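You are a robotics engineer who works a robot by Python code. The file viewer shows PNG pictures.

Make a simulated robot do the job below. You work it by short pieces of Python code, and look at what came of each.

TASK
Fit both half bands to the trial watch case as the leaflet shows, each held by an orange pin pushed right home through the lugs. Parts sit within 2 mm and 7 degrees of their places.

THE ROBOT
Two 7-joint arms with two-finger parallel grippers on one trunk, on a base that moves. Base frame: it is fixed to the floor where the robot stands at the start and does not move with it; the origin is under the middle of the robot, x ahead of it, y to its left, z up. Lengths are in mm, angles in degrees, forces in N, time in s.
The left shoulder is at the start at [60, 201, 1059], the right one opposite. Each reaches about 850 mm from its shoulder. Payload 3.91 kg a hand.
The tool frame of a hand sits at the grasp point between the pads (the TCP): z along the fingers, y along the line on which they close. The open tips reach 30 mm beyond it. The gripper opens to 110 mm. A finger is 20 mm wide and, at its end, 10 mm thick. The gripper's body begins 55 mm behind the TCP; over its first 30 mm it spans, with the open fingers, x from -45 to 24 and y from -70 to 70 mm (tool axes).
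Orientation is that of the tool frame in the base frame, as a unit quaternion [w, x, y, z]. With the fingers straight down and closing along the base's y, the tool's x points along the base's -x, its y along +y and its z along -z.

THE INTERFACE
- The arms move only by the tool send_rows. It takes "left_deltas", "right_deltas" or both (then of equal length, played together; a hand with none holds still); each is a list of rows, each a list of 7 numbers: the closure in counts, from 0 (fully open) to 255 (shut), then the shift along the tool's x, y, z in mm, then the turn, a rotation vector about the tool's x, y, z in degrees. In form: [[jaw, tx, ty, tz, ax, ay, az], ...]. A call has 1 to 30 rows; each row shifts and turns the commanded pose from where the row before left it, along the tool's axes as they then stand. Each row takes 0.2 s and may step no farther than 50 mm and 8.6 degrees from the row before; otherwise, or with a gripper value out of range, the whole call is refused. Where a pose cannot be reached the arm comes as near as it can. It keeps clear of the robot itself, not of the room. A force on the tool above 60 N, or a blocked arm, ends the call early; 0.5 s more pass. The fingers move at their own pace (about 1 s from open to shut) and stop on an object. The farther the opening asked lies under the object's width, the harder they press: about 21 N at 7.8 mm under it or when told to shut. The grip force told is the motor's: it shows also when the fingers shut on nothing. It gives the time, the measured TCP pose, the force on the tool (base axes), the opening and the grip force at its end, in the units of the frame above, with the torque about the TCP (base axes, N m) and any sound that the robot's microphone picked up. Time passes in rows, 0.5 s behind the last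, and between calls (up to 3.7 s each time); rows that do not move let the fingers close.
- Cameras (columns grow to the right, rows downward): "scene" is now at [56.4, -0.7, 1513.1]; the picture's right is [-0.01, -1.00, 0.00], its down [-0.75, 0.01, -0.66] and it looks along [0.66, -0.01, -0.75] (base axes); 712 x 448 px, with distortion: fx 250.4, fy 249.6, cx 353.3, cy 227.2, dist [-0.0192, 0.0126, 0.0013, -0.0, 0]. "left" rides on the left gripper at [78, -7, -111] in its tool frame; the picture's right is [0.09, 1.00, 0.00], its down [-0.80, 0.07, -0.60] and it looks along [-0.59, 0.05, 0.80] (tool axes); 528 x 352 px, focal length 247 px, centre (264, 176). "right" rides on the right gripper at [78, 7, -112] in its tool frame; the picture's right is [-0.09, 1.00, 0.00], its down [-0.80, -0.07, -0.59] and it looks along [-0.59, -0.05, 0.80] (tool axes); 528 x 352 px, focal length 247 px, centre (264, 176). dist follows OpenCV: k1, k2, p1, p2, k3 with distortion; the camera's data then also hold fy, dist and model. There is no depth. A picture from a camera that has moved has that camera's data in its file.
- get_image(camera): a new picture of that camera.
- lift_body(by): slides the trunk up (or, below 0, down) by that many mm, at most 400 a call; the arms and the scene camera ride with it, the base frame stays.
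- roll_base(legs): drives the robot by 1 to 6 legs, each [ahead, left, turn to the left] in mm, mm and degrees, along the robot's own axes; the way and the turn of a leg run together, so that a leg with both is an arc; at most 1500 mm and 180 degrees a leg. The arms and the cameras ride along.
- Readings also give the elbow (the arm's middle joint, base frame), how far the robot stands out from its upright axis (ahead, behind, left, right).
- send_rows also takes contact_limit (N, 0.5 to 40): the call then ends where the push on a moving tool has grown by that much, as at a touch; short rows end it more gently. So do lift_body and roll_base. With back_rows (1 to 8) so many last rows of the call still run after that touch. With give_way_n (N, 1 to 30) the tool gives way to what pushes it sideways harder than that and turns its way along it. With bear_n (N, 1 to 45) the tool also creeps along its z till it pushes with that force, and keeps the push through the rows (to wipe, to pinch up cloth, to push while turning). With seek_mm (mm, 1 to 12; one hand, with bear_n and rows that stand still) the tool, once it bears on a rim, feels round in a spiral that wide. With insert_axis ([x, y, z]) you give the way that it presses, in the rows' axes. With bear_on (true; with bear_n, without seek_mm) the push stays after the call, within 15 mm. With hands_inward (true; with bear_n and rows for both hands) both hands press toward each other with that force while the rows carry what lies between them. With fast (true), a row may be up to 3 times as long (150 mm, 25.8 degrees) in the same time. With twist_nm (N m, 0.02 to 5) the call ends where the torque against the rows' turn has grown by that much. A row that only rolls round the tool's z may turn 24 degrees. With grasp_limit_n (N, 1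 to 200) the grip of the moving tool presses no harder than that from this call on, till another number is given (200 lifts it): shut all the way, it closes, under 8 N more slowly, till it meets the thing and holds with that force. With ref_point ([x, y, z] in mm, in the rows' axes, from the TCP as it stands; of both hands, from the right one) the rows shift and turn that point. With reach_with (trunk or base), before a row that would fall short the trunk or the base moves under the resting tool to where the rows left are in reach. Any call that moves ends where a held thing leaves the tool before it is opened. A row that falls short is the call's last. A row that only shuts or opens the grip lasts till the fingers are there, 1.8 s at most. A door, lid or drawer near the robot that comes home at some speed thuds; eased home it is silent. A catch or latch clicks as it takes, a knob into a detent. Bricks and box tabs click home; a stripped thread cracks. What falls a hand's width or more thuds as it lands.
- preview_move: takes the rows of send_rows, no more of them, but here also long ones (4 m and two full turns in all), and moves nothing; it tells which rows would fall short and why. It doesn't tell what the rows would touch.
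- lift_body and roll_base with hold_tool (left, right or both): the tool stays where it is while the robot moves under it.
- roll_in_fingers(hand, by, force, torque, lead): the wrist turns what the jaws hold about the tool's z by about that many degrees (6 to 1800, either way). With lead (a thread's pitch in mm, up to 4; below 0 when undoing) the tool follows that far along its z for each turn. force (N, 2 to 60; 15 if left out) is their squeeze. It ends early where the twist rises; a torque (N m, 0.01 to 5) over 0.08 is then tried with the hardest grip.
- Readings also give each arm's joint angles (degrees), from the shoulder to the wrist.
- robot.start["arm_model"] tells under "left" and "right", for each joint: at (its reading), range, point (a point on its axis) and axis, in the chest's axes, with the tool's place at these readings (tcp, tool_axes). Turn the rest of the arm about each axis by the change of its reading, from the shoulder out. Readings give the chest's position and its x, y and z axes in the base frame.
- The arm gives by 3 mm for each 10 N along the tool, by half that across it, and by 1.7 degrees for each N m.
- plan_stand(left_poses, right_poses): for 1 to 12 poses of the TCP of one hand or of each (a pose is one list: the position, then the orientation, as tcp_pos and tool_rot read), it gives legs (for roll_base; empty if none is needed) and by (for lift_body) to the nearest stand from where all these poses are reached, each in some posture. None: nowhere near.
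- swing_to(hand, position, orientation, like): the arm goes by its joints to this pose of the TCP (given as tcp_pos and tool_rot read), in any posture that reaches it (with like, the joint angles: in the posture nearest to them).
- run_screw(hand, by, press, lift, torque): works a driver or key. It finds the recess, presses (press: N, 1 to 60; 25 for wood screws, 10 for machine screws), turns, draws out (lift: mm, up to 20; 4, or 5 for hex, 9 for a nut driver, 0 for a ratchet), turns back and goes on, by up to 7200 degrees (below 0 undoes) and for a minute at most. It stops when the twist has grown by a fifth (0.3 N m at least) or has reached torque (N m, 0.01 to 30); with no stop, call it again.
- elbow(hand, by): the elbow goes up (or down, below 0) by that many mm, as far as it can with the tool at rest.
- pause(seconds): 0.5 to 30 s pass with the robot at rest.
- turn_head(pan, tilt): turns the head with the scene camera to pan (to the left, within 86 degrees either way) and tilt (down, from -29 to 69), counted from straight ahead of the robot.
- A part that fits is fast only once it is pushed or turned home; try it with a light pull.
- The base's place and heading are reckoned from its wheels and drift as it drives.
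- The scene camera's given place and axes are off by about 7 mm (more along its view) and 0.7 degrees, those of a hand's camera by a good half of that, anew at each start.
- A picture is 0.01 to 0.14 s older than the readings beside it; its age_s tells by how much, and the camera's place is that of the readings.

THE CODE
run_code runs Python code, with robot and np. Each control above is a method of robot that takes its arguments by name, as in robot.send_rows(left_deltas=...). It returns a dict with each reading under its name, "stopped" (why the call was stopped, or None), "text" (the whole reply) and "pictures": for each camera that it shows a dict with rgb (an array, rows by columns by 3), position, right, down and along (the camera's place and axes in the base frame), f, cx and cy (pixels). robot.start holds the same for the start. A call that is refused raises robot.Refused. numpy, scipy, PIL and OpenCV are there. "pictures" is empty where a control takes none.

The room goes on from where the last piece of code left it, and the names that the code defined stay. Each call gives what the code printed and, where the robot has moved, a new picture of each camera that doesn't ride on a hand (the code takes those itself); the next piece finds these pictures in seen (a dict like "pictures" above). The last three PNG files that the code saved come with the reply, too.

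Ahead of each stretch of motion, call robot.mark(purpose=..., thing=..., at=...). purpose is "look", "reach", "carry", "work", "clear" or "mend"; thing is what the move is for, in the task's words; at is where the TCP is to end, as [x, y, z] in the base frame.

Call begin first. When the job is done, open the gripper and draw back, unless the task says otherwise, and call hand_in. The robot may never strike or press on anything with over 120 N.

Request:
begin()

```text
The code runs in /workdir/runs/start0.
time_s: 0.0
left_tcp_pos: [412.2, 169.4, 1031.0]
left_tool_rot: [-0.001, -0.001, 1.0, -0.001]
left_contact_force: [-0.4, 0.5, 0.1]
left_torque: [-0.01, 0.01, 0.02]
left_opening: 109.9
left_gripper_force: 0.1
left_joint angles: [-15.5, 17.0, -1.0, 105.3, -21.3, 64.5, 25.0]
left_elbow: [154.8, 285.9, 1370.0]
right_tcp_pos: [419.7, -152.1, 1077.3]
right_tool_rot: [0.0, 0.0, 1.0, -0.001]
right_contact_force: [0.8, -1.5, 0.8]
right_torque: [-0.01, -0.03, -0.01]
right_opening: 109.9
right_gripper_force: 0.0
right_joint angles: [-4.4, 16.9, 18.2, 98.5, -24.7, 74.8, 30.7]
right_elbow: [159.0, -305.8, 1362.7]
trunk travel left (down, up): [-503.0, 87.0]
robot x, y, heading: [-0.4, 0.2, 0.1]
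stands out: [470.0, 287.0, 355.0, 378.0]
chest position: [0.9, -0.6, 1059.5]
chest axes: [[1.0, 0.0, -0.0016], [0.0, 1.0, 0.0], [0.0016, 0.0, 1.0]]
head pan, tilt: [-0.4, 48.3]
at 0 s; pictures: scene
```

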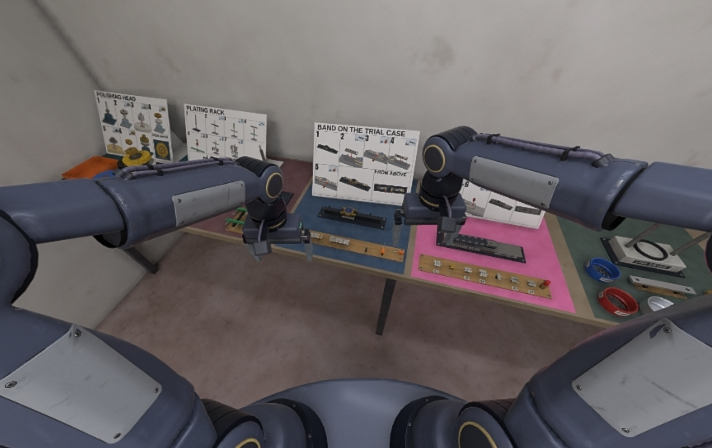

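```python
from PIL import Image
import cv2
print(robot.start.keys())
print(robot.start['arm_model'])
def save(p,name,crop=None,s=1):
    im=Image.fromarray(p['rgb'] if isinstance(p,dict) else p)
    if crop: im=im.crop(crop)
    if s!=1: im=im.resize((int(im.width*s),int(im.height*s)),Image.LANCZOS)
    im.save(name)
r=robot.get_image(camera='scene'); print(r.keys()); S0=r['pictures']['scene']; print({k:v for k,v in S0.items() if k!='rgb'})
save(S0,'a.png',(290,110,450,280),6)
L0=robot.get_image(camera='left')['pictures']['left']; R0=robot.get_image(camera='right')['pictures']['right']
save(L0,'b.png',s=2); save(R0,'c.png',s=2)
print({k:v for k,v in L0.items() if k!='rgb'})
```

```text
dict_keys(['stopped', 'text', 'time_s', 'left_tcp_pos', 'left_tool_rot', 'left_contact_force', 'left_torque', 'left_opening', 'left_gripper_force', 'left_joint angles', 'left_elbow', 'right_tcp_pos', 'right_tool_rot', 'right_contact_force', 'right_torque', 'right_opening', 'right_gripper_force', 'right_joint angles', 'right_elbow', 'trunk travel left (down, up)', 'robot x, y, heading', 'stands out', 'chest position', 'chest axes', 'head pan, tilt', 'pictures', 'arm_model'])
{'left': {'at': [-15.54, 17.03, -0.98, 105.29, -21.26, 64.5, 24.97], 'range': [[-129.0, 129.0], [-84.0, 118.0], [-147.0, 147.0], [2.0, 152.0], [-164.0, 164.0], [-115.0, 115.0], [-172.0, 172.0]], 'point': [[58.5, 146.2, -150.9], [58.3, 201.4, 0.3], [86.8, 227.2, 94.2], [153.2, 287.3, 313.2], [235.0, 249.3, 270.4], [408.8, 168.5, 179.4], [408.9, 168.5, 109.4]], 'axis': [[-0.0015, 0.3429, 0.9394], [0.2684, 0.905, -0.33], [-0.2807, -0.2542, -0.9256], [0.2526, 0.9108, -0.3267], [-0.8192, 0.3809, 0.4287], [0.4221, 0.9066, 0.001], [-0.0023, 0.0, 1.0]], 'slides': [False, False, False, False, False, False, False], 'tcp': [409.2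, 168.5, -25.6], 'tool_axes': [[-1.0, 0.0, -0.0023], [0.0, 1.0, 0.0], [0.0023, 0.0, -1.0]]}, 'right': {'at': [-4.37, 16.94, 18.19, 98.45, -24.66, 74.79, 30.7], 'range': [[-129.0, 129.0], [-84.0, 118.0], [-147.0, 147.0], [2.0, 152.0], [-164.0, 164.0], [-115.0, 115.0], [-172.0, 172.0]], 'point': [[58.5, -146.2, -150.9], [58.3, -201.4, 0.3], [87.6, -232.5, 92.3], [156.0, -305.2, 306.8], [238.9, -256.1, 280.8], [415.1, -151.6, 225.7], [415.3, -151.5, 155.7]], 'axis': [[0.0015, 0.3429, -0.9394], [-0.0767, 0.9366, 0.3418], [0.289, -0.3072, 0.9067], [-0.3707, 0.8373, 0.4019], [0.8306, 0.4925, -0.26], [-0.5104, 0.86, -0.0012], [0.0027, 0.0002, -1.0]], 'slides': [False, False, False, False, False, False, False], 'tcp': [415.7, -151.5, 20.7], 'tool_axes': [[-1.0, 0.0003, -0.0027], [0.0003, 1.0, 0.0002], [0.0027, 0.0002, -1.0]]}}
dict_keys(['stopped', 'text', 'taken', 'pictures'])
{'position': array([ 5.6400e+01, -7.0000e-01,  1.5131e+03]), 'right': array([-0.0077, -1.    ,  0.    ]), 'down': array([-0.7482,  0.0057, -0.6634]), 'along': array([ 0.6634, -0.0051, -0.7482]), 'f': 250.4, 'cx': 353.3, 'cy': 227.2, 'fy': 249.6, 'dist': array([-0.0192,  0.0126,  0.0013, -0.    ,  0.    ]), 'model': 'radial', 'age_s': 0.048}
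{'position': array([ 335.9,  161.4, 1141.4]), 'right': array([-8.720e-02,  9.962e-01, -5.000e-04]), 'down': array([0.8013, 0.0705, 0.5941]), 'along': array([ 0.5918,  0.0514, -0.8044]), 'f': 247.0, 'cx': 264.0, 'cy': 176.0, 'age_s': 0.043}
at 0 s; pictures: a.png, b.png, c.png
```

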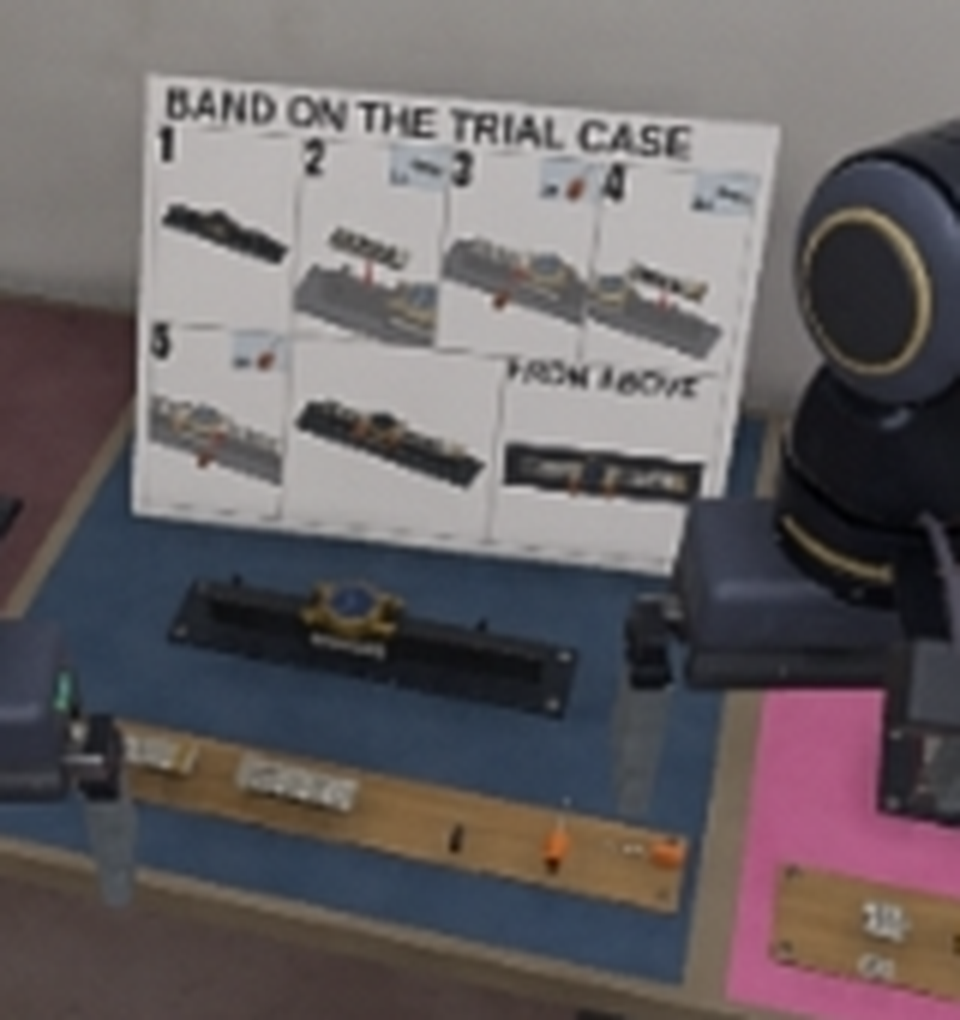

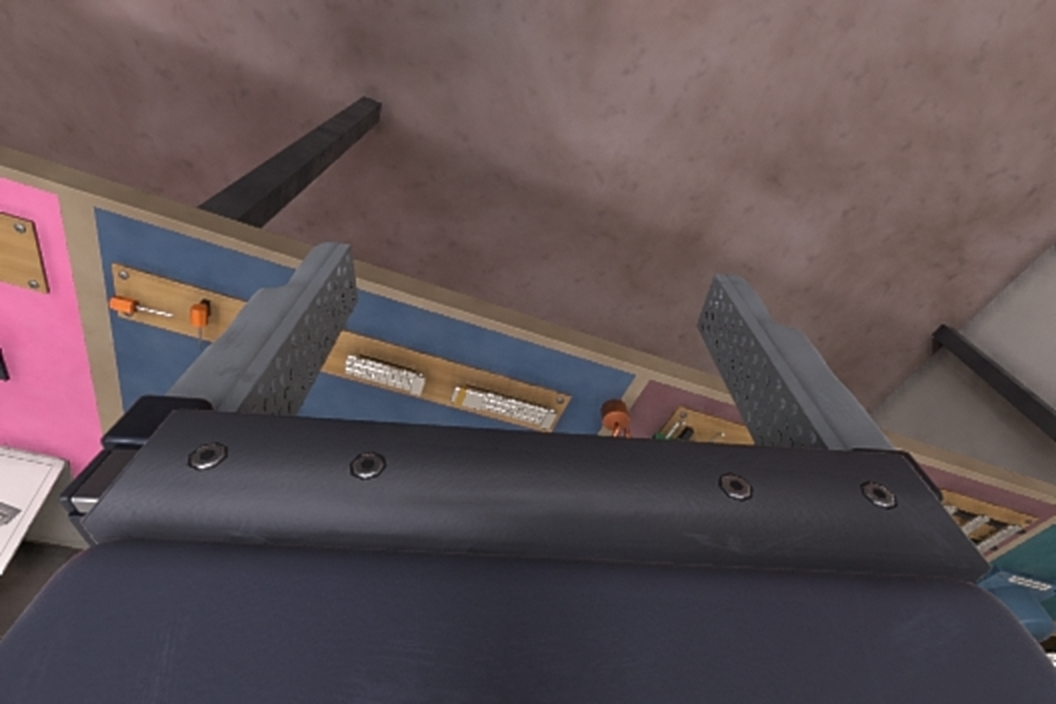

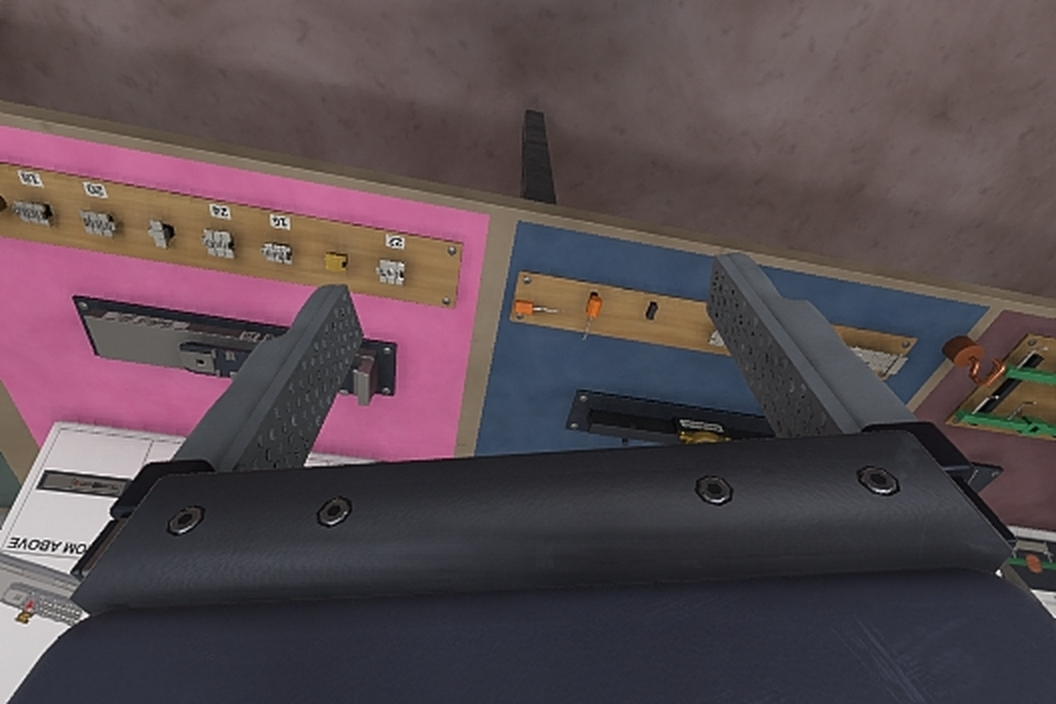

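```python
from scipy.spatial.transform import Rotation as Rot
np.set_printoptions(precision=2,suppress=True,linewidth=160)
def ray(p,u,v):
    if 'dist' in p and p['dist'] is not None:
        K=np.array([[p['f'],0,p['cx']],[0,p.get('fy',p['f']),p['cy']],[0,0,1.]])
        x,y=cv2.undistortPoints(np.array([[[u,v]]],float),K,np.array(p['dist'],float))[0,0]
    else: x,y=(u-p['cx'])/p['f'],(v-p['cy'])/p['f']
    d=p['along']+x*p['right']+y*p['down']; return np.array(p['position'],float),d/np.linalg.norm(d)
def onz(p,u,v,z):
    o,d=ray(p,u,v); return o+d*(z-o[2])/d[2]
def tri(*obs):
    A=np.zeros((3,3));b=np.zeros(3);rs=[ray(*o) for o in obs]
    for o,d in rs:
        M=np.eye(3)-np.outer(d,d);A+=M;b+=M@o
    X=np.linalg.solve(A,b)
    return X,[round(float(np.linalg.norm(np.cross(X-o,d))),2) for o,d in rs]
def proj(p,X):
    X=np.atleast_2d(X)-p['position']; c=np.stack([X@p['right'],X@p['down'],X@p['along']],1)
    if 'dist' in p:
        K=np.array([[p['f'],0,p['cx']],[0,p.get('fy',p['f']),p['cy']],[0,0,1.]])
        return cv2.projectPoints(c,np.zeros(3),np.zeros(3),K,np.array(p['dist'],float))[0][:,0]
    return np.stack([p['cx']+p['f']*c[:,0]/c[:,2],p['cy']+p['f']*c[:,1]/c[:,2]],1)
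def zoom(p,name,crop,s=6,pts=None,step=10,flip=False):
    im=(p['rgb'] if isinstance(p,dict) else p); x0,y0,x1,y1=crop
    a=cv2.resize(im[y0:y1,x0:x1],None,fx=s,fy=s,interpolation=cv2.INTER_CUBIC)
    a=np.ascontiguousarray(a)
    for x in range((x0//step+1)*step,x1,step):
        X=int((x-x0+.5)*s); cv2.line(a,(X,0),(X,8),(255,255,0),1); cv2.putText(a,str(x),(X-12,20),0,.38,(255,255,0),1)
        cv2.line(a,(X,a.shape[0]-8),(X,a.shape[0]),(255,255,0),1)
    for y in range((y0//step+1)*step,y1,step):
        Y=int((y-y0+.5)*s); cv2.line(a,(0,Y),(8,Y),(255,255,0),1); cv2.putText(a,str(y),(10,Y+4),0,.38,(255,255,0),1)
        cv2.line(a,(a.shape[1]-8,Y),(a.shape[1],Y),(255,255,0),1)
    if pts is not None:
        for u,v in pts: cv2.drawMarker(a,(int((u-x0+.5)*s),int((v-y0+.5)*s)),(0,255,0),cv2.MARKER_CROSS,9,1)
    if flip: a=a[::-1,::-1]
    Image.fromarray(a).save(name)
def sc(x,y): return (290+x/6-.5,110+y/6-.5)
print('pin2',tri((S0,*sc(668,853)),(L0,61,152),(R0,262,154)))
print('pin1',tri((S0,*sc(557,848)),(L0,100,157),(R0,297,153)))
print('pin2 LR',tri((L0,61,152),(R0,262,154)))
print('screw',tri((S0,*sc(662,893)),(L0,61.5,137),(R0,263.5,140.5)))
print('screw LR',tri((L0,280,199.5),(R0,452,172.5)))
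print('band',tri((S0,*sc(298,783)),(L0,192,187)))
print('fixscrew',tri((S0,*sc(553,705)),(R0,291.5,199)),tri((S0,*sc(564,657)),(R0,287,212.5)))
zoom(L0,'b.png',(40,120,300,225),4)
zoom(R0,'c.png',(245,125,470,230),4)
```

```text
pin2 (array([ 591.75, -173.36,  772.21]), [4.4, 4.18, 4.98])
pin1 (array([ 592.19, -105.13,  777.83]), [4.79, 4.1, 4.88])
pin2 LR (array([ 589.96, -169.86,  774.35]), [3.84, 3.84])
screw (array([ 566.64, -167.76,  764.6 ]), [4.42, 4.78, 4.51])
screw LR (array([675.39, 224.03, 765.27]), [4.79, 4.79])
band (array([650.14,  48.29, 768.78]), [1.12, 1.12])
fixscrew (array([ 700.76, -115.6 ,  790.2 ]), [2.38, 2.38]) (array([ 742.13, -126.49,  790.16]), [1.42, 1.42])
at 0 s; pictures: b.png, c.png
```

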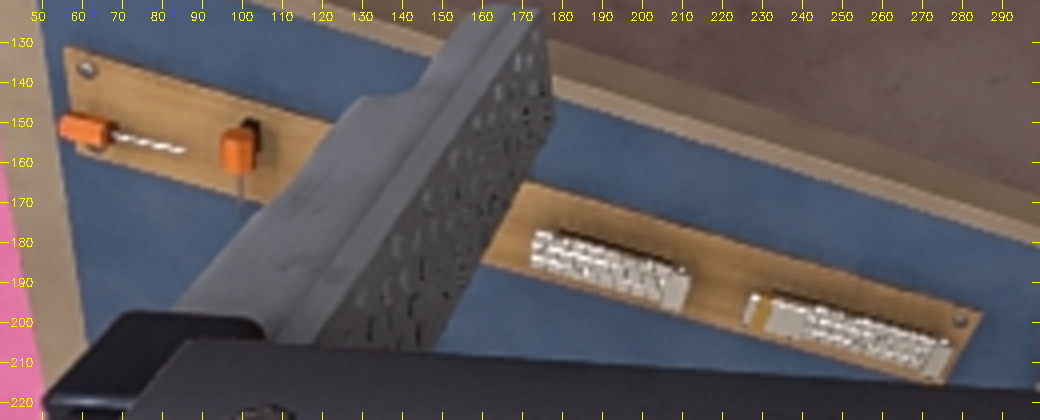

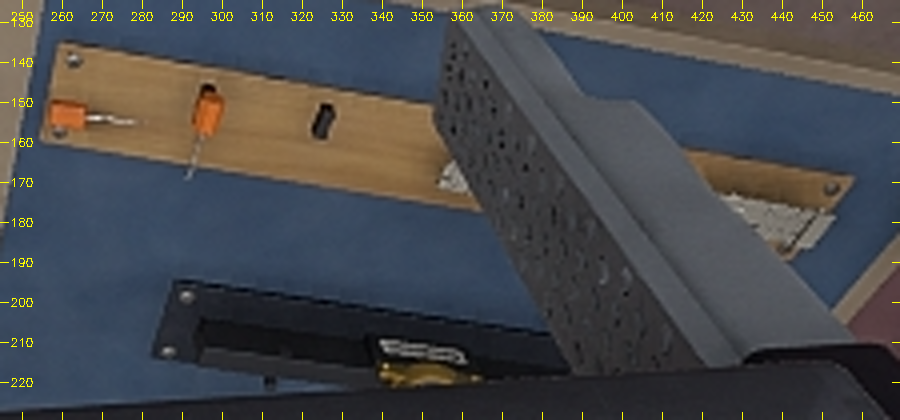

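```python
for n,(u,v,z) in dict(case=(*sc(352,600),795),fx_fl=(*sc(180,632),765),fx_fr=(*sc(553,705),765),fx_br=(*sc(564,657),765),leafL=(*sc(133,515),760),leafR=(*sc(668,572),760),edge1=(*sc(0,865),760),edge2=(*sc(690,1005),760),leg=(380,334,0),base=(355,379,300),base2=(355,379,400)).items():
    print(n,onz(S0,u,v,z))
print(onz(R0,0,50,760),onz(R0,527,147,760))
print(onz(L0,0,74,760),onz(L0,340,183,760))
save(S0,'a.png',s=2)
```

```text
case [790.37  14.67 795.  ]
fx_fl [790.12 134.92 765.  ]
fx_fr [ 719.93 -119.19  765.  ]
fx_br [ 764.02 -130.41  765.  ]
leafL [919.61 181.66 760.  ]
leafR [ 853.73 -214.65  760.  ]
edge1 [595.55 229.84 760.  ]
edge2 [ 494.67 -179.12  760.  ]
leg [ 557.49 -161.19    0.  ]
base [274.14  -9.58 300.  ]
base2 [256.19  -8.85 400.  ]
[ 376.04 -563.83  760.  ] [633.99 358.4  760.  ]
[ 464.62 -217.56  760.  ] [620.44 335.67 760.  ]
at 0 s; pictures: a.png
```

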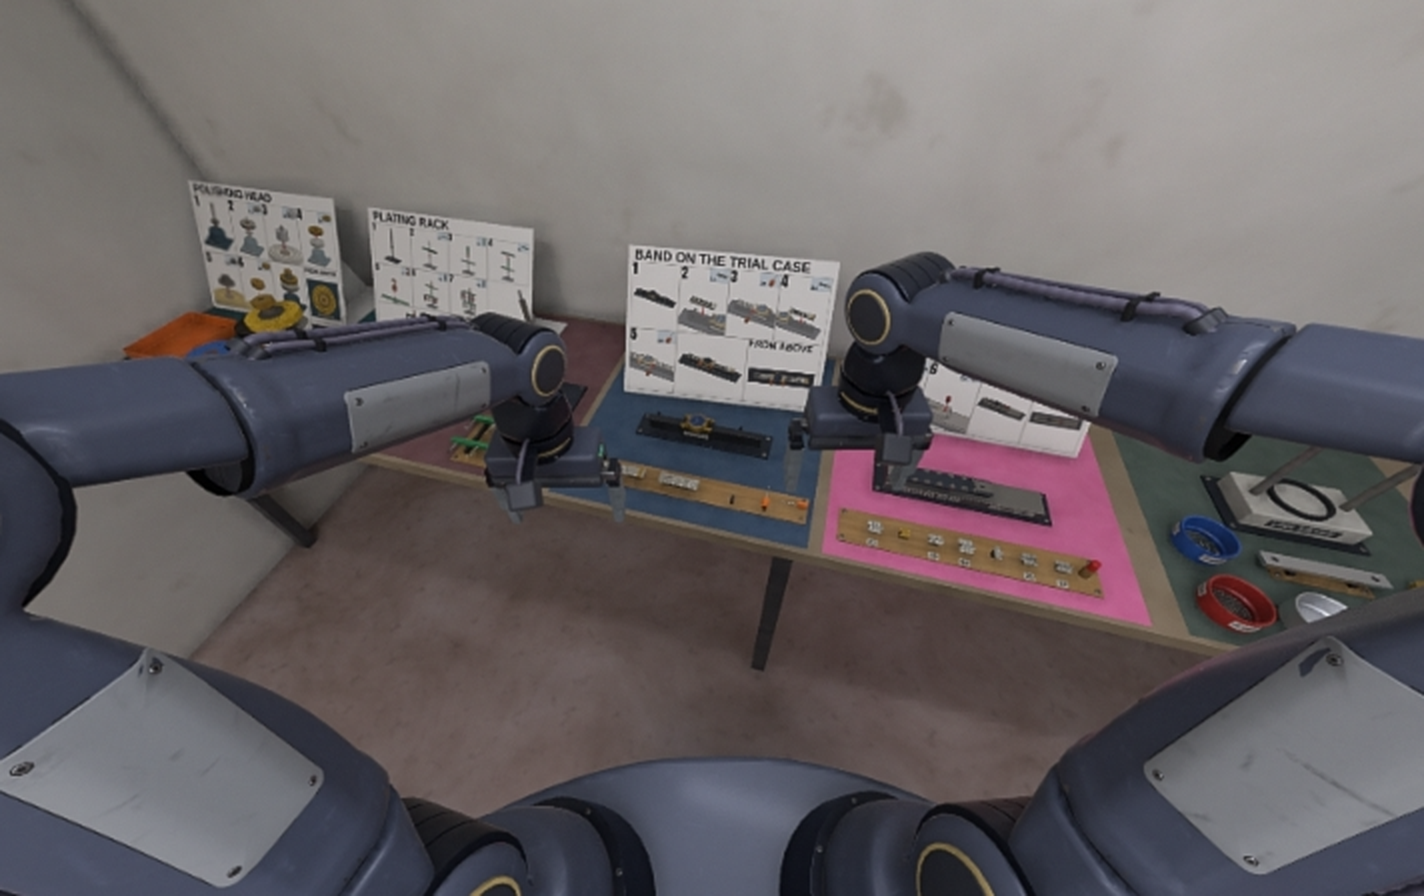

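```python
robot.mark(purpose='reach',thing='trial watch case and parts tray',at=[707,190,1031])
r=robot.roll_base(legs=[[245,169,-15.3]]); print(r['text'])
def pics(*c): 
    return [robot.get_image(camera=k)['pictures'][k] for k in c]
S1,L1,R1=pics('scene','left','right')
save(L1['rgb'][::-1,::-1],'b.png',s=2); save(R1['rgb'][::-1,::-1],'c.png',s=2)
```

```text
time_s: 2.5
left_tcp_pos: [706.6, 179.7, 1031.0]
left_tool_rot: [-0.001, 0.14, 0.99, 0.001]
left_contact_force: [0.9, -0.5, -0.2]
left_torque: [0.01, 0.03, -0.02]
left_opening: 109.9
left_gripper_force: 0.0
left_joint angles: [-15.5, 17.1, -1.0, 105.2, -21.2, 64.6, 25.0]
left_elbow: [493.0, 367.0, 1372.9]
right_tcp_pos: [623.3, -128.6, 1077.9]
right_tool_rot: [-0.001, 0.141, 0.99, 0.0]
right_contact_force: [0.1, 0.3, 0.2]
right_torque: [-0.01, -0.01, 0.03]
right_opening: 109.9
right_gripper_force: 0.0
right_joint angles: [-4.4, 17.0, 18.2, 98.3, -24.6, 74.9, 30.7]
right_elbow: [330.8, -204.2, 1365.9]
trunk travel left (down, up): [-503.0, 87.0]
robot x, y, heading: [259.2, 132.9, -16.1]
stands out: [471.0, 287.0, 355.0, 378.0]
chest position: [264.7, 131.9, 1057.5]
chest axes: [[0.9604, -0.2787, -0.0015], [0.2787, 0.9604, 0.0], [0.0015, -0.0005, 1.0]]
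head pan, tilt: [-0.4, 48.3]
at 3 s; pictures: scene, b.png, c.png
```

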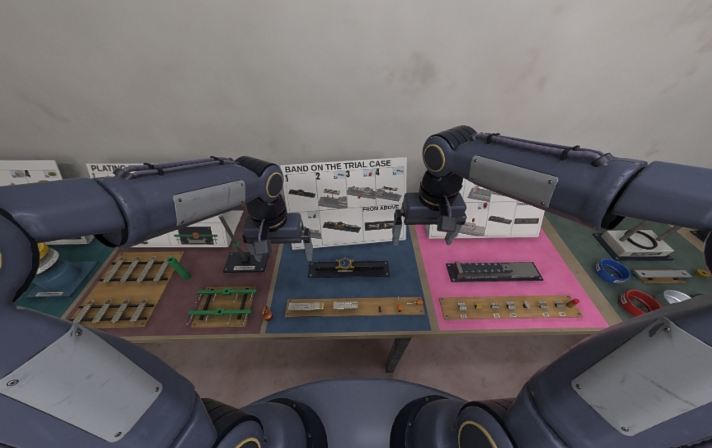

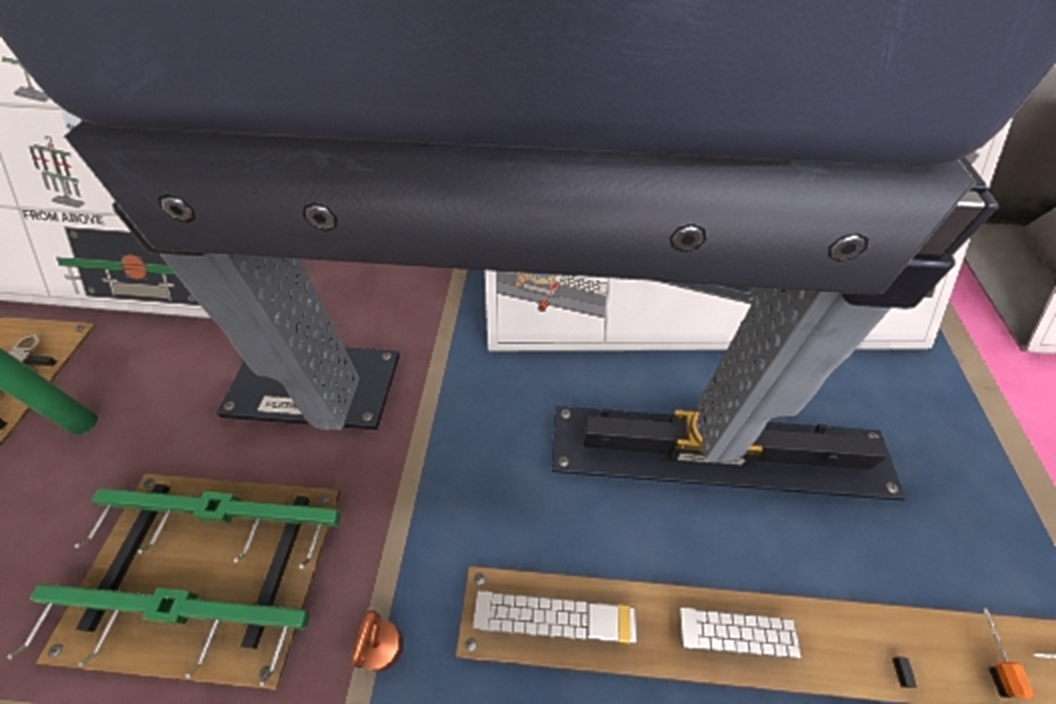

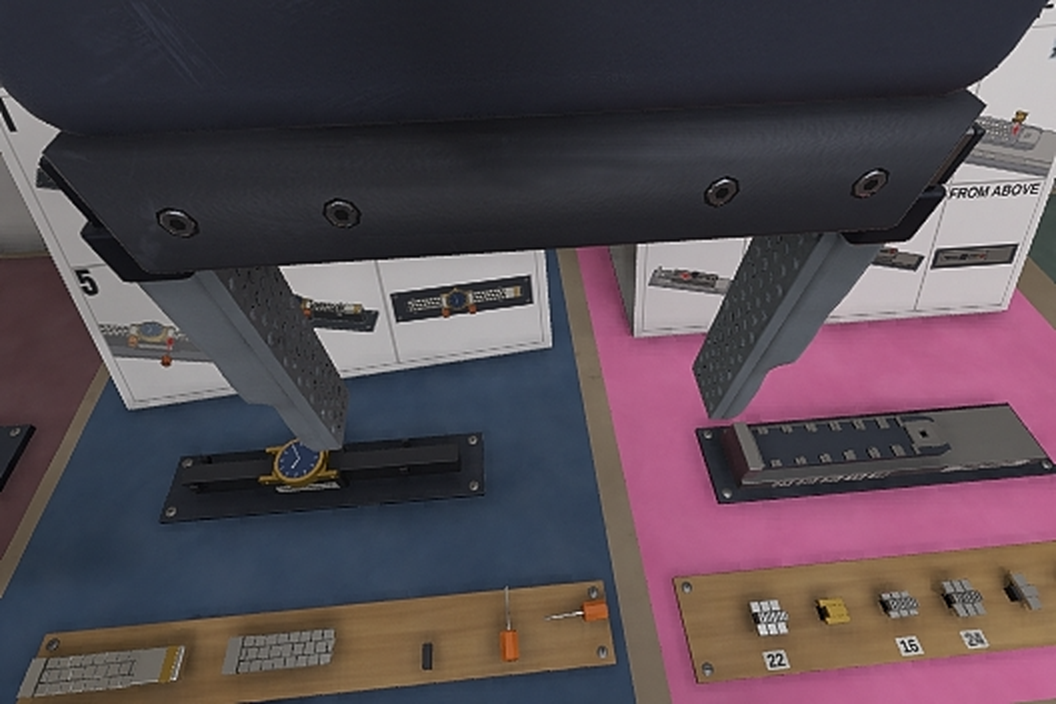

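```python
def avg(c,n=6):
    ps=[robot.get_image(camera=c)['pictures'][c] for i in range(n)]
    p=dict(ps[-1]); A=np.mean([q['rgb'].astype(float) for q in ps],0); p['f32']=A; p['rgb']=np.clip(A+.5,0,255).astype(np.uint8)
    p['sd']=np.std([q['rgb'].astype(float) for q in ps],0).mean()
    return p
S1,L1,R1=avg('scene'),avg('left'),avg('right'); print(S1['sd'],L1['sd'],R1['sd'])
save(S1,'a.png',(275,150,435,325),7)
save(R1['rgb'][::-1,::-1],'b.png',(40,125,290,275),5.5)
save(L1['rgb'][::-1,::-1],'c.png',(220,125,528,352),4.5)
```

```text
0.6685916630136909 3.8359587840869893 3.5139137564359166
at 3 s; pictures: a.png, b.png, c.png
```

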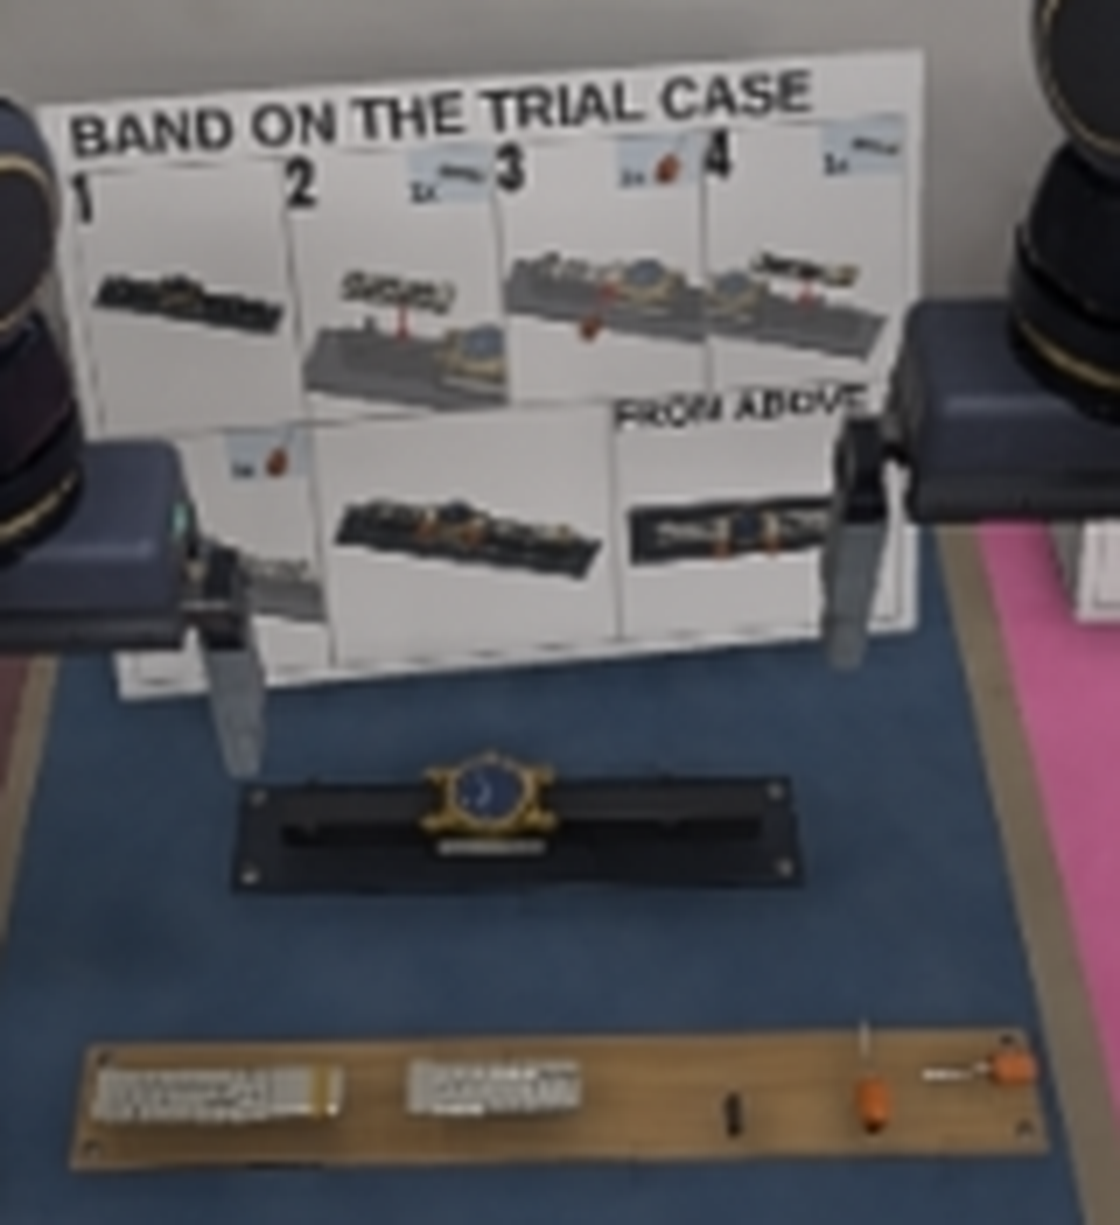

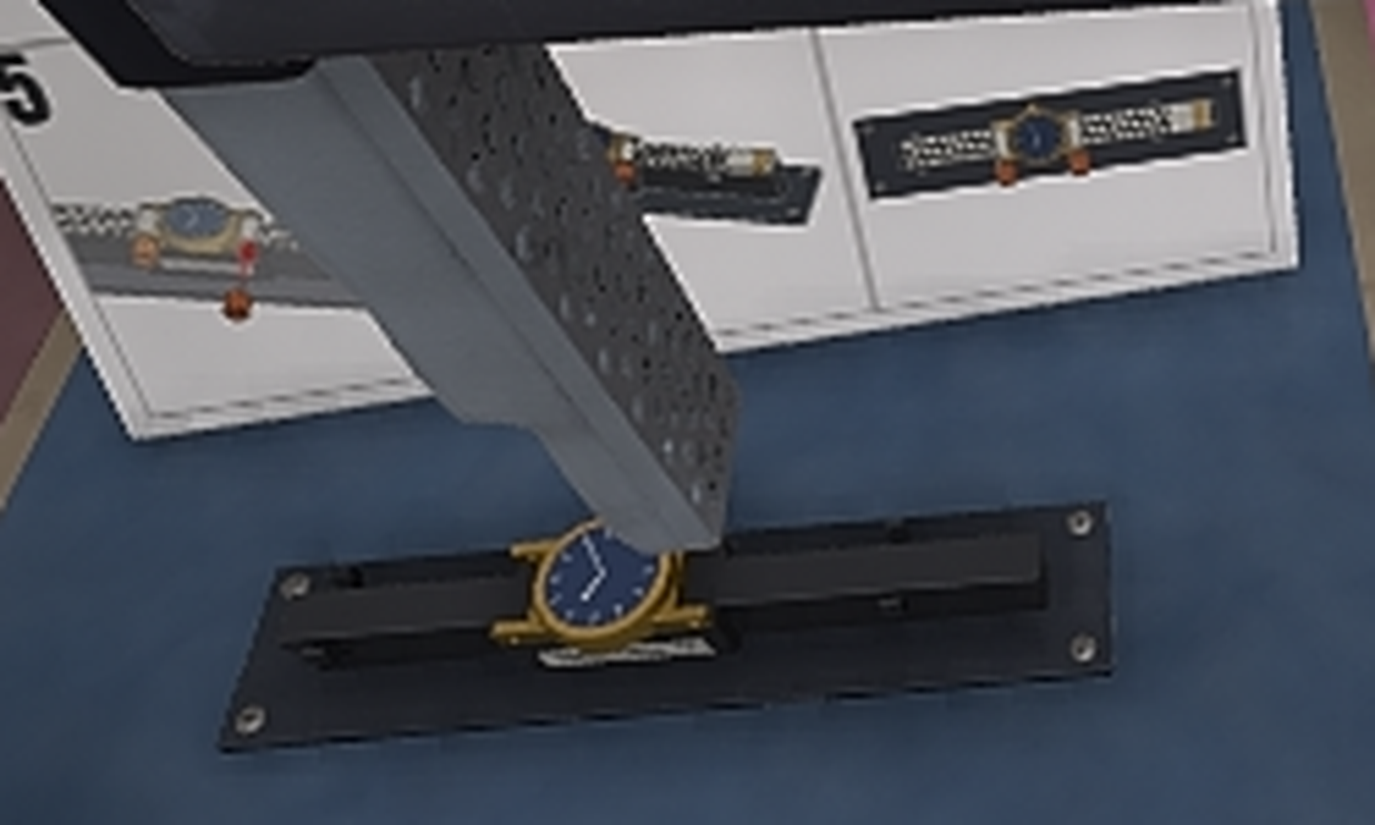

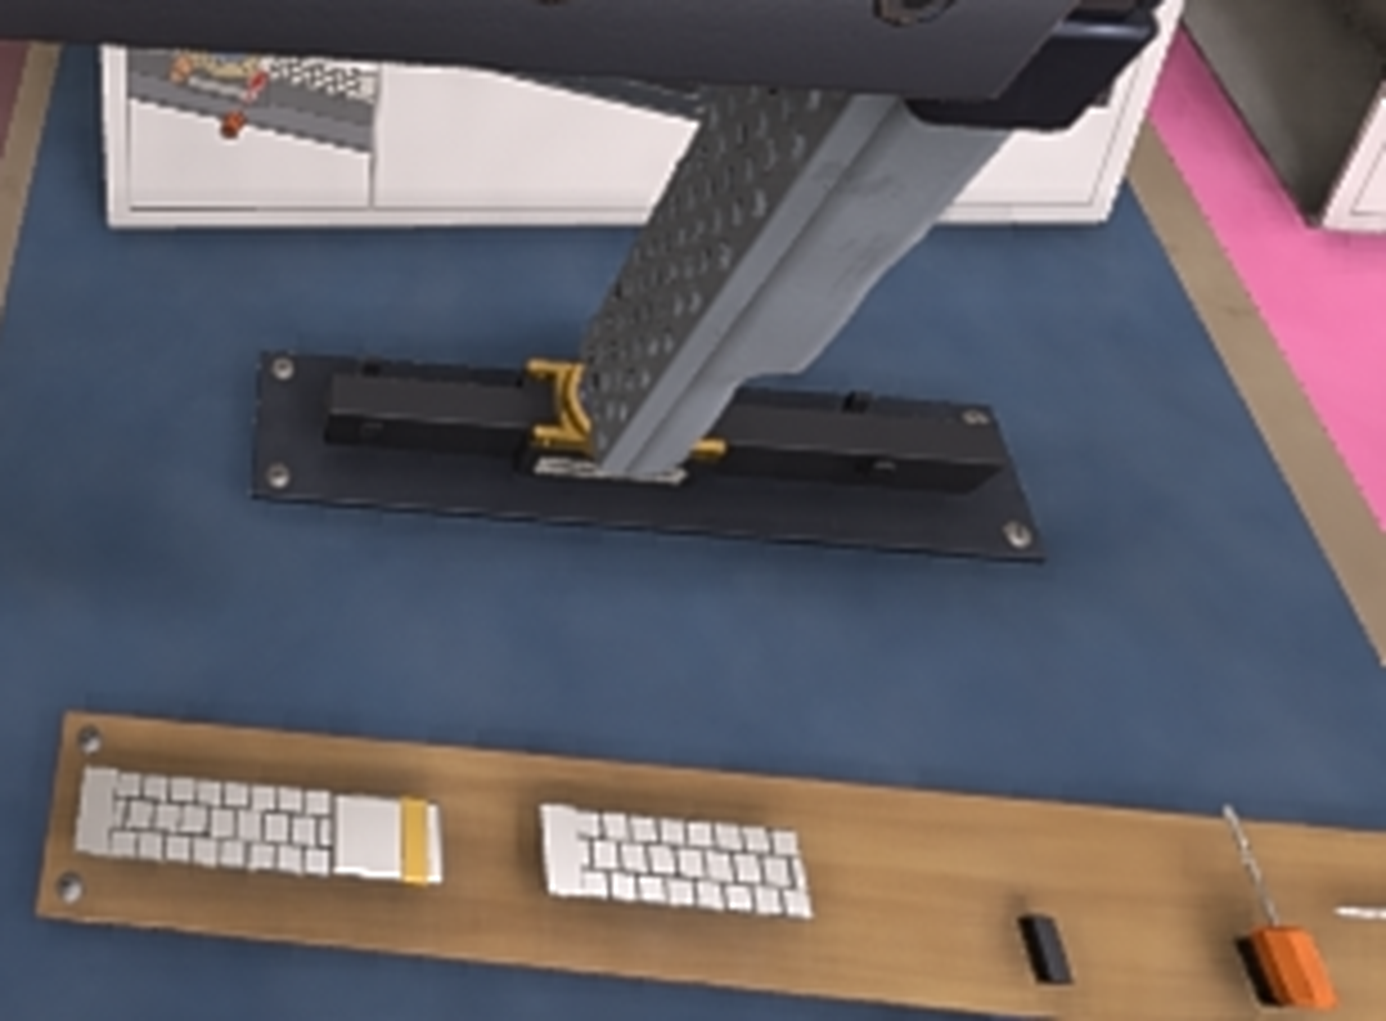

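```python
W0=np.array([259.2,132.9,0]); RW=Rot.from_euler('z',-16.1,degrees=True).as_matrix()
def toW(X): return (np.asarray(X,float)-W0)@RW
def toB(X): return np.asarray(X,float)@RW.T+W0
def pW(p):
    q=dict(p); q['position']=toW(p['position'])
    for k in('right','down','along'): q[k]=np.asarray(p[k])@RW
    return q
s1,l1,r1=pW(S1),pW(L1),pW(R1)
zoom(L1,'a.png',(0,0,310,165),4.5)
zoom(R1,'b.png',(210,0,528,150),4.5)
zoom(S1,'c.png',(280,250,435,322),9)
```

```text
at 3 s; pictures: a.png, b.png, c.png
```

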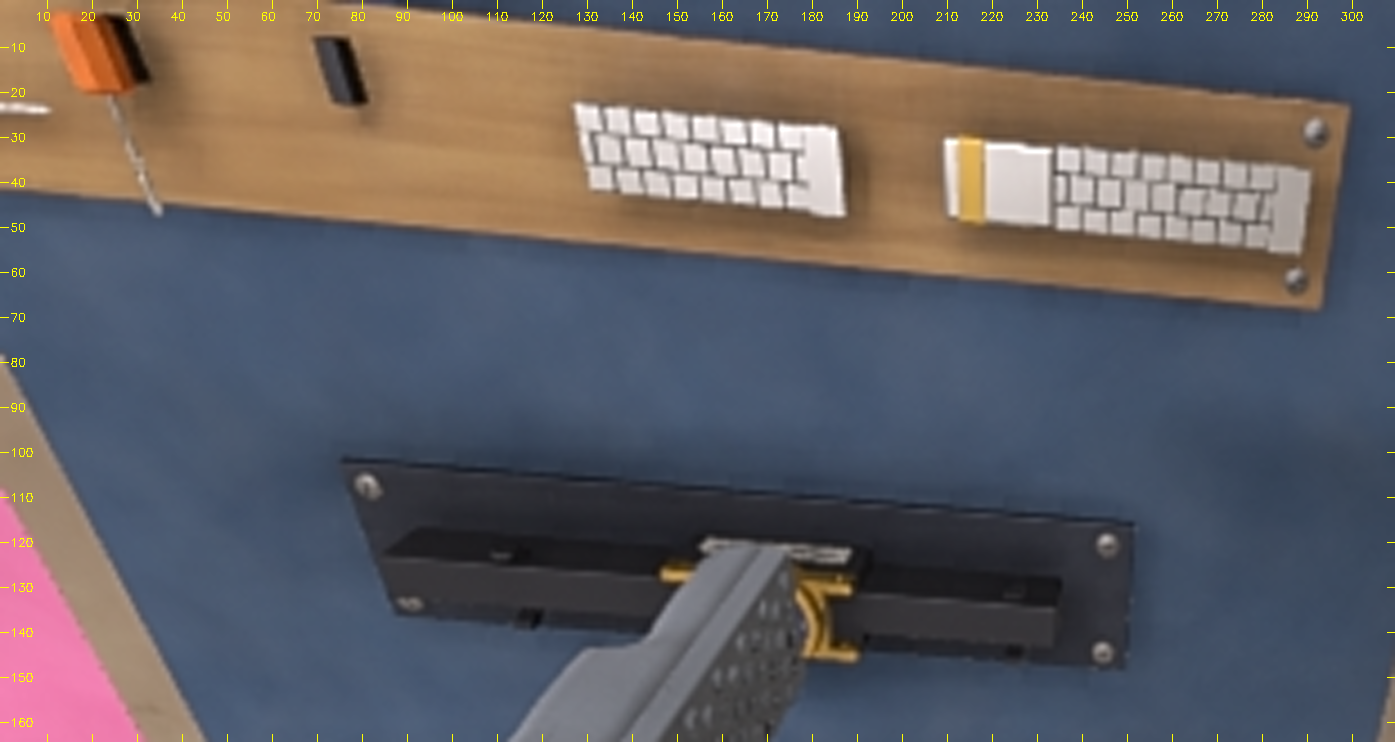

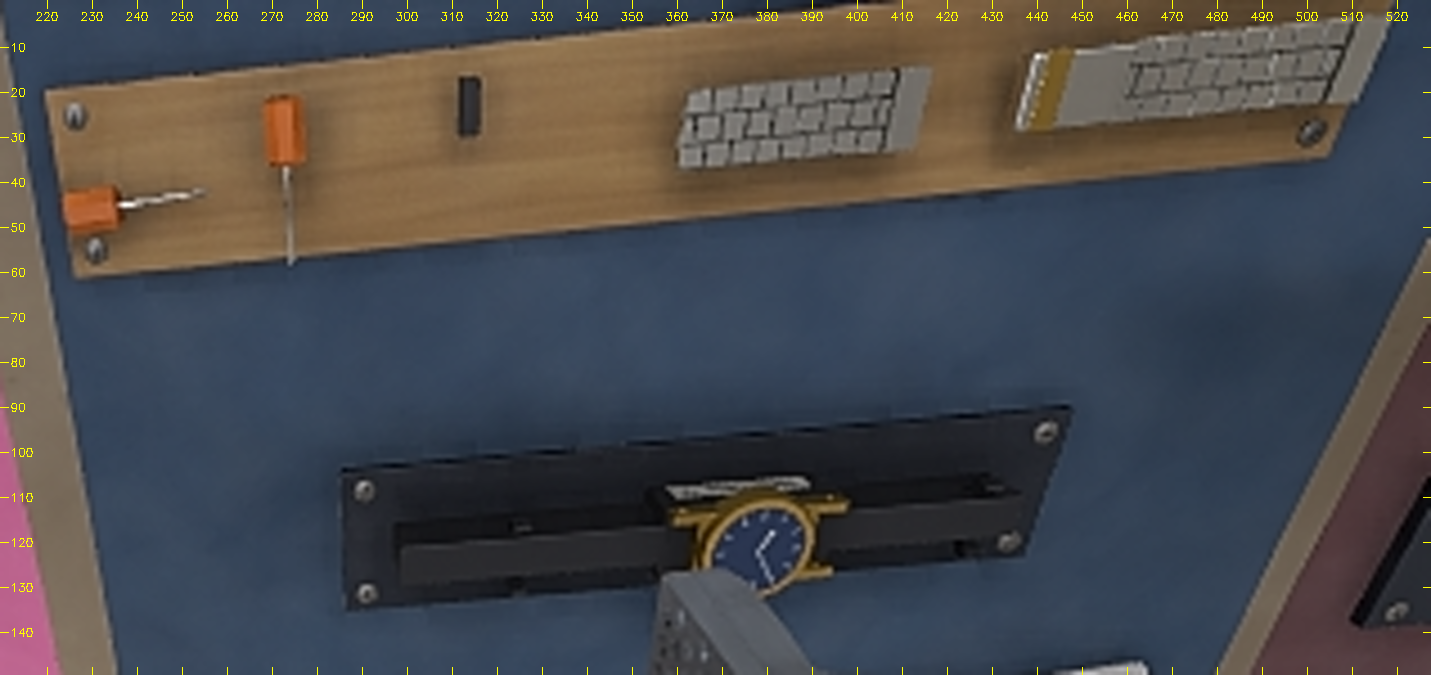

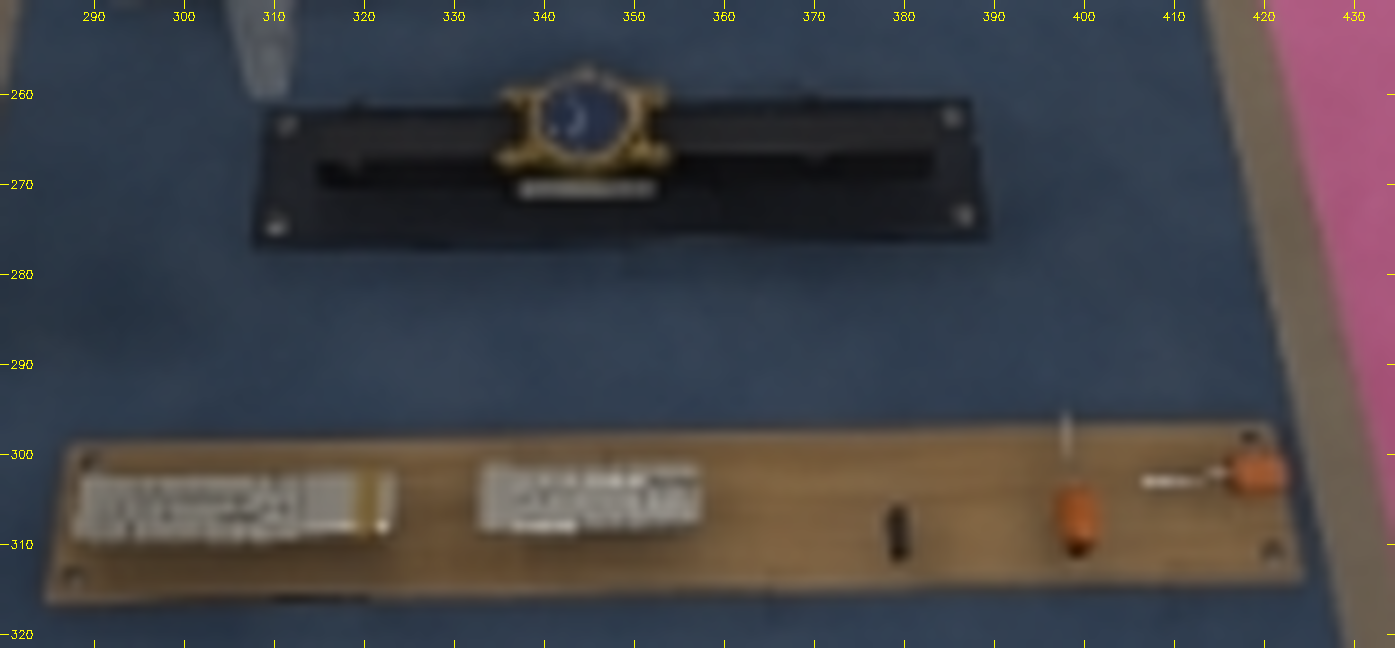

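```python
from scipy.optimize import least_squares
V={'s1':('scene',s1),'l1':('left',l1),'r1':('right',r1)}
O={'l1':dict(fFR=(81.3,107.5),fFL=(245.6,120.6),fBL=(244.6,144.4),tFL=(292,28.8),tBL=(287.6,61.8),AeF=(185.5,27.7),AeB=(187.6,47.7),AtF=(127,22.2),AtB=(130.6,41.6),BeF=(290.8,37),BeB=(288.6,56),BtF=(209.5,30.3),BtB=(210,47.6),p1t=(35,47.3),p2t=(10.5,24)),
'r1':dict(fFR=(290.5,108.6),fBR=(291,131.5),fFL=(442,95.4),fBL=(433.8,119.8),tFR=(226.3,25.2),tBR=(230.8,55.2),tBL=(501,29),AeF=(416.8,14.2),AeB=(412.8,32.6),AtF=(362.5,19.8),AtB=(360.3,37),BeB=(511,22),BtF=(439,11.2),BtB=(435.3,28.6),p1t=(274.2,58.5),p2t=(255,42)),
's1':dict(fFL=(310.3,274.7),fBL=(311.5,263.4),fFR=(386.6,273.4),fBR=(385.3,262.5),tFL=(287.6,313.6),tBL=(289.6,301),tFR=(421,310.9),tBR=(418.4,298.4),p1t=(398,295.3),p2t=(406.5,303))}
CAL={k:np.zeros(6) for k in('scene','left','right')}
def corr(p,c,d=None):
    M=np.stack([p['right'],p['down'],p['along']],1); U,_,Vt=np.linalg.svd(M); M=U@Vt
    q=dict(p); q['position']=p['position']+M@c[:3]; M=M@Rot.from_rotvec(np.radians(c[3:6])).as_matrix()
    if d is not None:
        q['position']=q['position']+d[:3]; M=Rot.from_rotvec(np.radians(d[3:6])).as_matrix()@M
    q['right'],q['down'],q['along']=M.T
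    return q
PT={}; DV={}
def BA(sp=.3,sr=.06,extra=None,show=True):
    global PT,DV
    names=sorted({n for v in O for n in O[v] if sum(n in O[w] for w in O)>=2})
    X0=np.array([tri(*[(corr(V[v][1],CAL[V[v][0]]),*O[v][n]) for v in O if n in O[v]])[0] for n in names])
    vs=list(O); cams=['scene','left','right']
    def un(x): return {k:x[6*i:6*i+6] for i,k in enumerate(cams)},{v:x[18+6*i:24+6*i] for i,v in enumerate(vs)},dict(zip(names,x[18+6*len(vs):].reshape(-1,3)))
    def res(x,det=False):
        C,D,P=un(x); out=[];dd={}
        for v in vs:
            ns=[n for n in O[v] if n in P]
            if ns:
                e=proj(corr(V[v][1],C[V[v][0]],D[v]),np.array([P[n] for n in ns]))-np.array([O[v][n][:2] for n in ns])
                out.append(e.ravel()/.35); dd[v]={n:tuple(np.round(k,1).tolist()) for n,k in zip(ns,e) if np.abs(k).max()>.6},round(float(np.sqrt((e**2).mean())),2)
            out.append(D[v]/np.array([sp]*3+[sr]*3))
        out.append(C['scene']/np.array([4,4,6,.45,.45,.45]))
        for k in cams[1:]: out.append(C[k]/np.array([2.2,2.2,3.3,.25,.25,.25]))
        if extra: out.append(np.asarray(extra(C,P),float))
        return dd if det else np.concatenate(out)
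    x0=np.concatenate([CAL[k] for k in cams]+[np.zeros(6*len(vs)),X0.ravel()])
    s=least_squares(res,x0,loss='soft_l1',f_scale=2.)
    C,DV,PT=un(s.x); CAL.update(C)
    sd=np.sqrt(np.diag(np.linalg.inv(s.jac.T@s.jac))); sC,_,sP=un(sd)
    if show:
        for k in cams: print(k,C[k],'+-',sC[k])
        for v,d in res(s.x,True).items(): print(v,DV[v],d)
        for n in names: print(n,PT[n],'+-',sP[n])
def cam(v): return corr(V[v][1],CAL[V[v][0]],DV.get(v))
def flat(C,P):
    o=[]
    for g in('f','t'):
        z=np.array([P[g+k][2] for k in('FL','FR','BL','BR') if g+k in P]); o+=list((z-z.mean())/.2)
    return o
BA(extra=flat)
```

```text
scene [-2.11  1.74  5.54  0.05 -0.08  0.47] +- [3.58 3.38 4.71 0.25 0.25 0.21]
left [ 0.84  1.14 -2.08 -0.11 -0.01  0.07] +- [2.1  1.93 2.58 0.23 0.21 0.18]
right [-1.59 -0.49  0.65  0.16  0.1  -0.19] +- [2.2  1.88 2.45 0.23 0.21 0.19]
l1 [ 0.01  0.02  0.03  0.   -0.01 -0.  ] ({}, 0.09)
r1 [-0.01 -0.03 -0.01 -0.    0.01  0.01] ({}, 0.11)
s1 [ 0.    0.01 -0.02  0.01 -0.   -0.  ] ({}, 0.21)
AeB [406.37  66.52 776.06] +- [2.52 2.   5.28]
AeF [383.56  66.02 775.98] +- [2.42 1.99 5.27]
AtB [405.74  -8.25 774.62] +- [2.51 1.95 5.29]
AtF [384.02  -8.04 773.96] +- [2.42 1.95 5.27]
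BeB [404.99 202.45 775.58] +- [2.6  2.85 5.66]
BtB [403.61  96.56 777.48] +- [2.51 2.1  5.3 ]
BtF [383.34  96.47 775.4 ] +- [2.43 2.09 5.32]
fBL [553.7  147.72 764.23] +- [3.67 2.54 5.63]
fBR [ 554.46 -112.66  764.22] +- [3.76 2.53 5.63]
fFL [508.96 147.61 764.23] +- [3.27 2.5  5.63]
fFR [ 509.49 -112.6   764.22] +- [3.26 2.51 5.63]
p1t [ 423.54 -136.88  775.09] +- [2.66 2.58 5.54]
p2t [ 400.04 -163.88  765.56] +- [2.57 2.8  5.73]
tBL [415.05 203.48 762.25] +- [2.68 2.88 5.79]
tBR [ 415.56 -204.24  762.28] +- [2.73 3.22 5.79]
tFL [374.1  203.63 762.27] +- [2.48 2.85 5.79]
tFR [ 374.76 -204.24  762.28] +- [2.52 3.2  5.79]
at 3 s; pictures: none, as the robot has not moved
```

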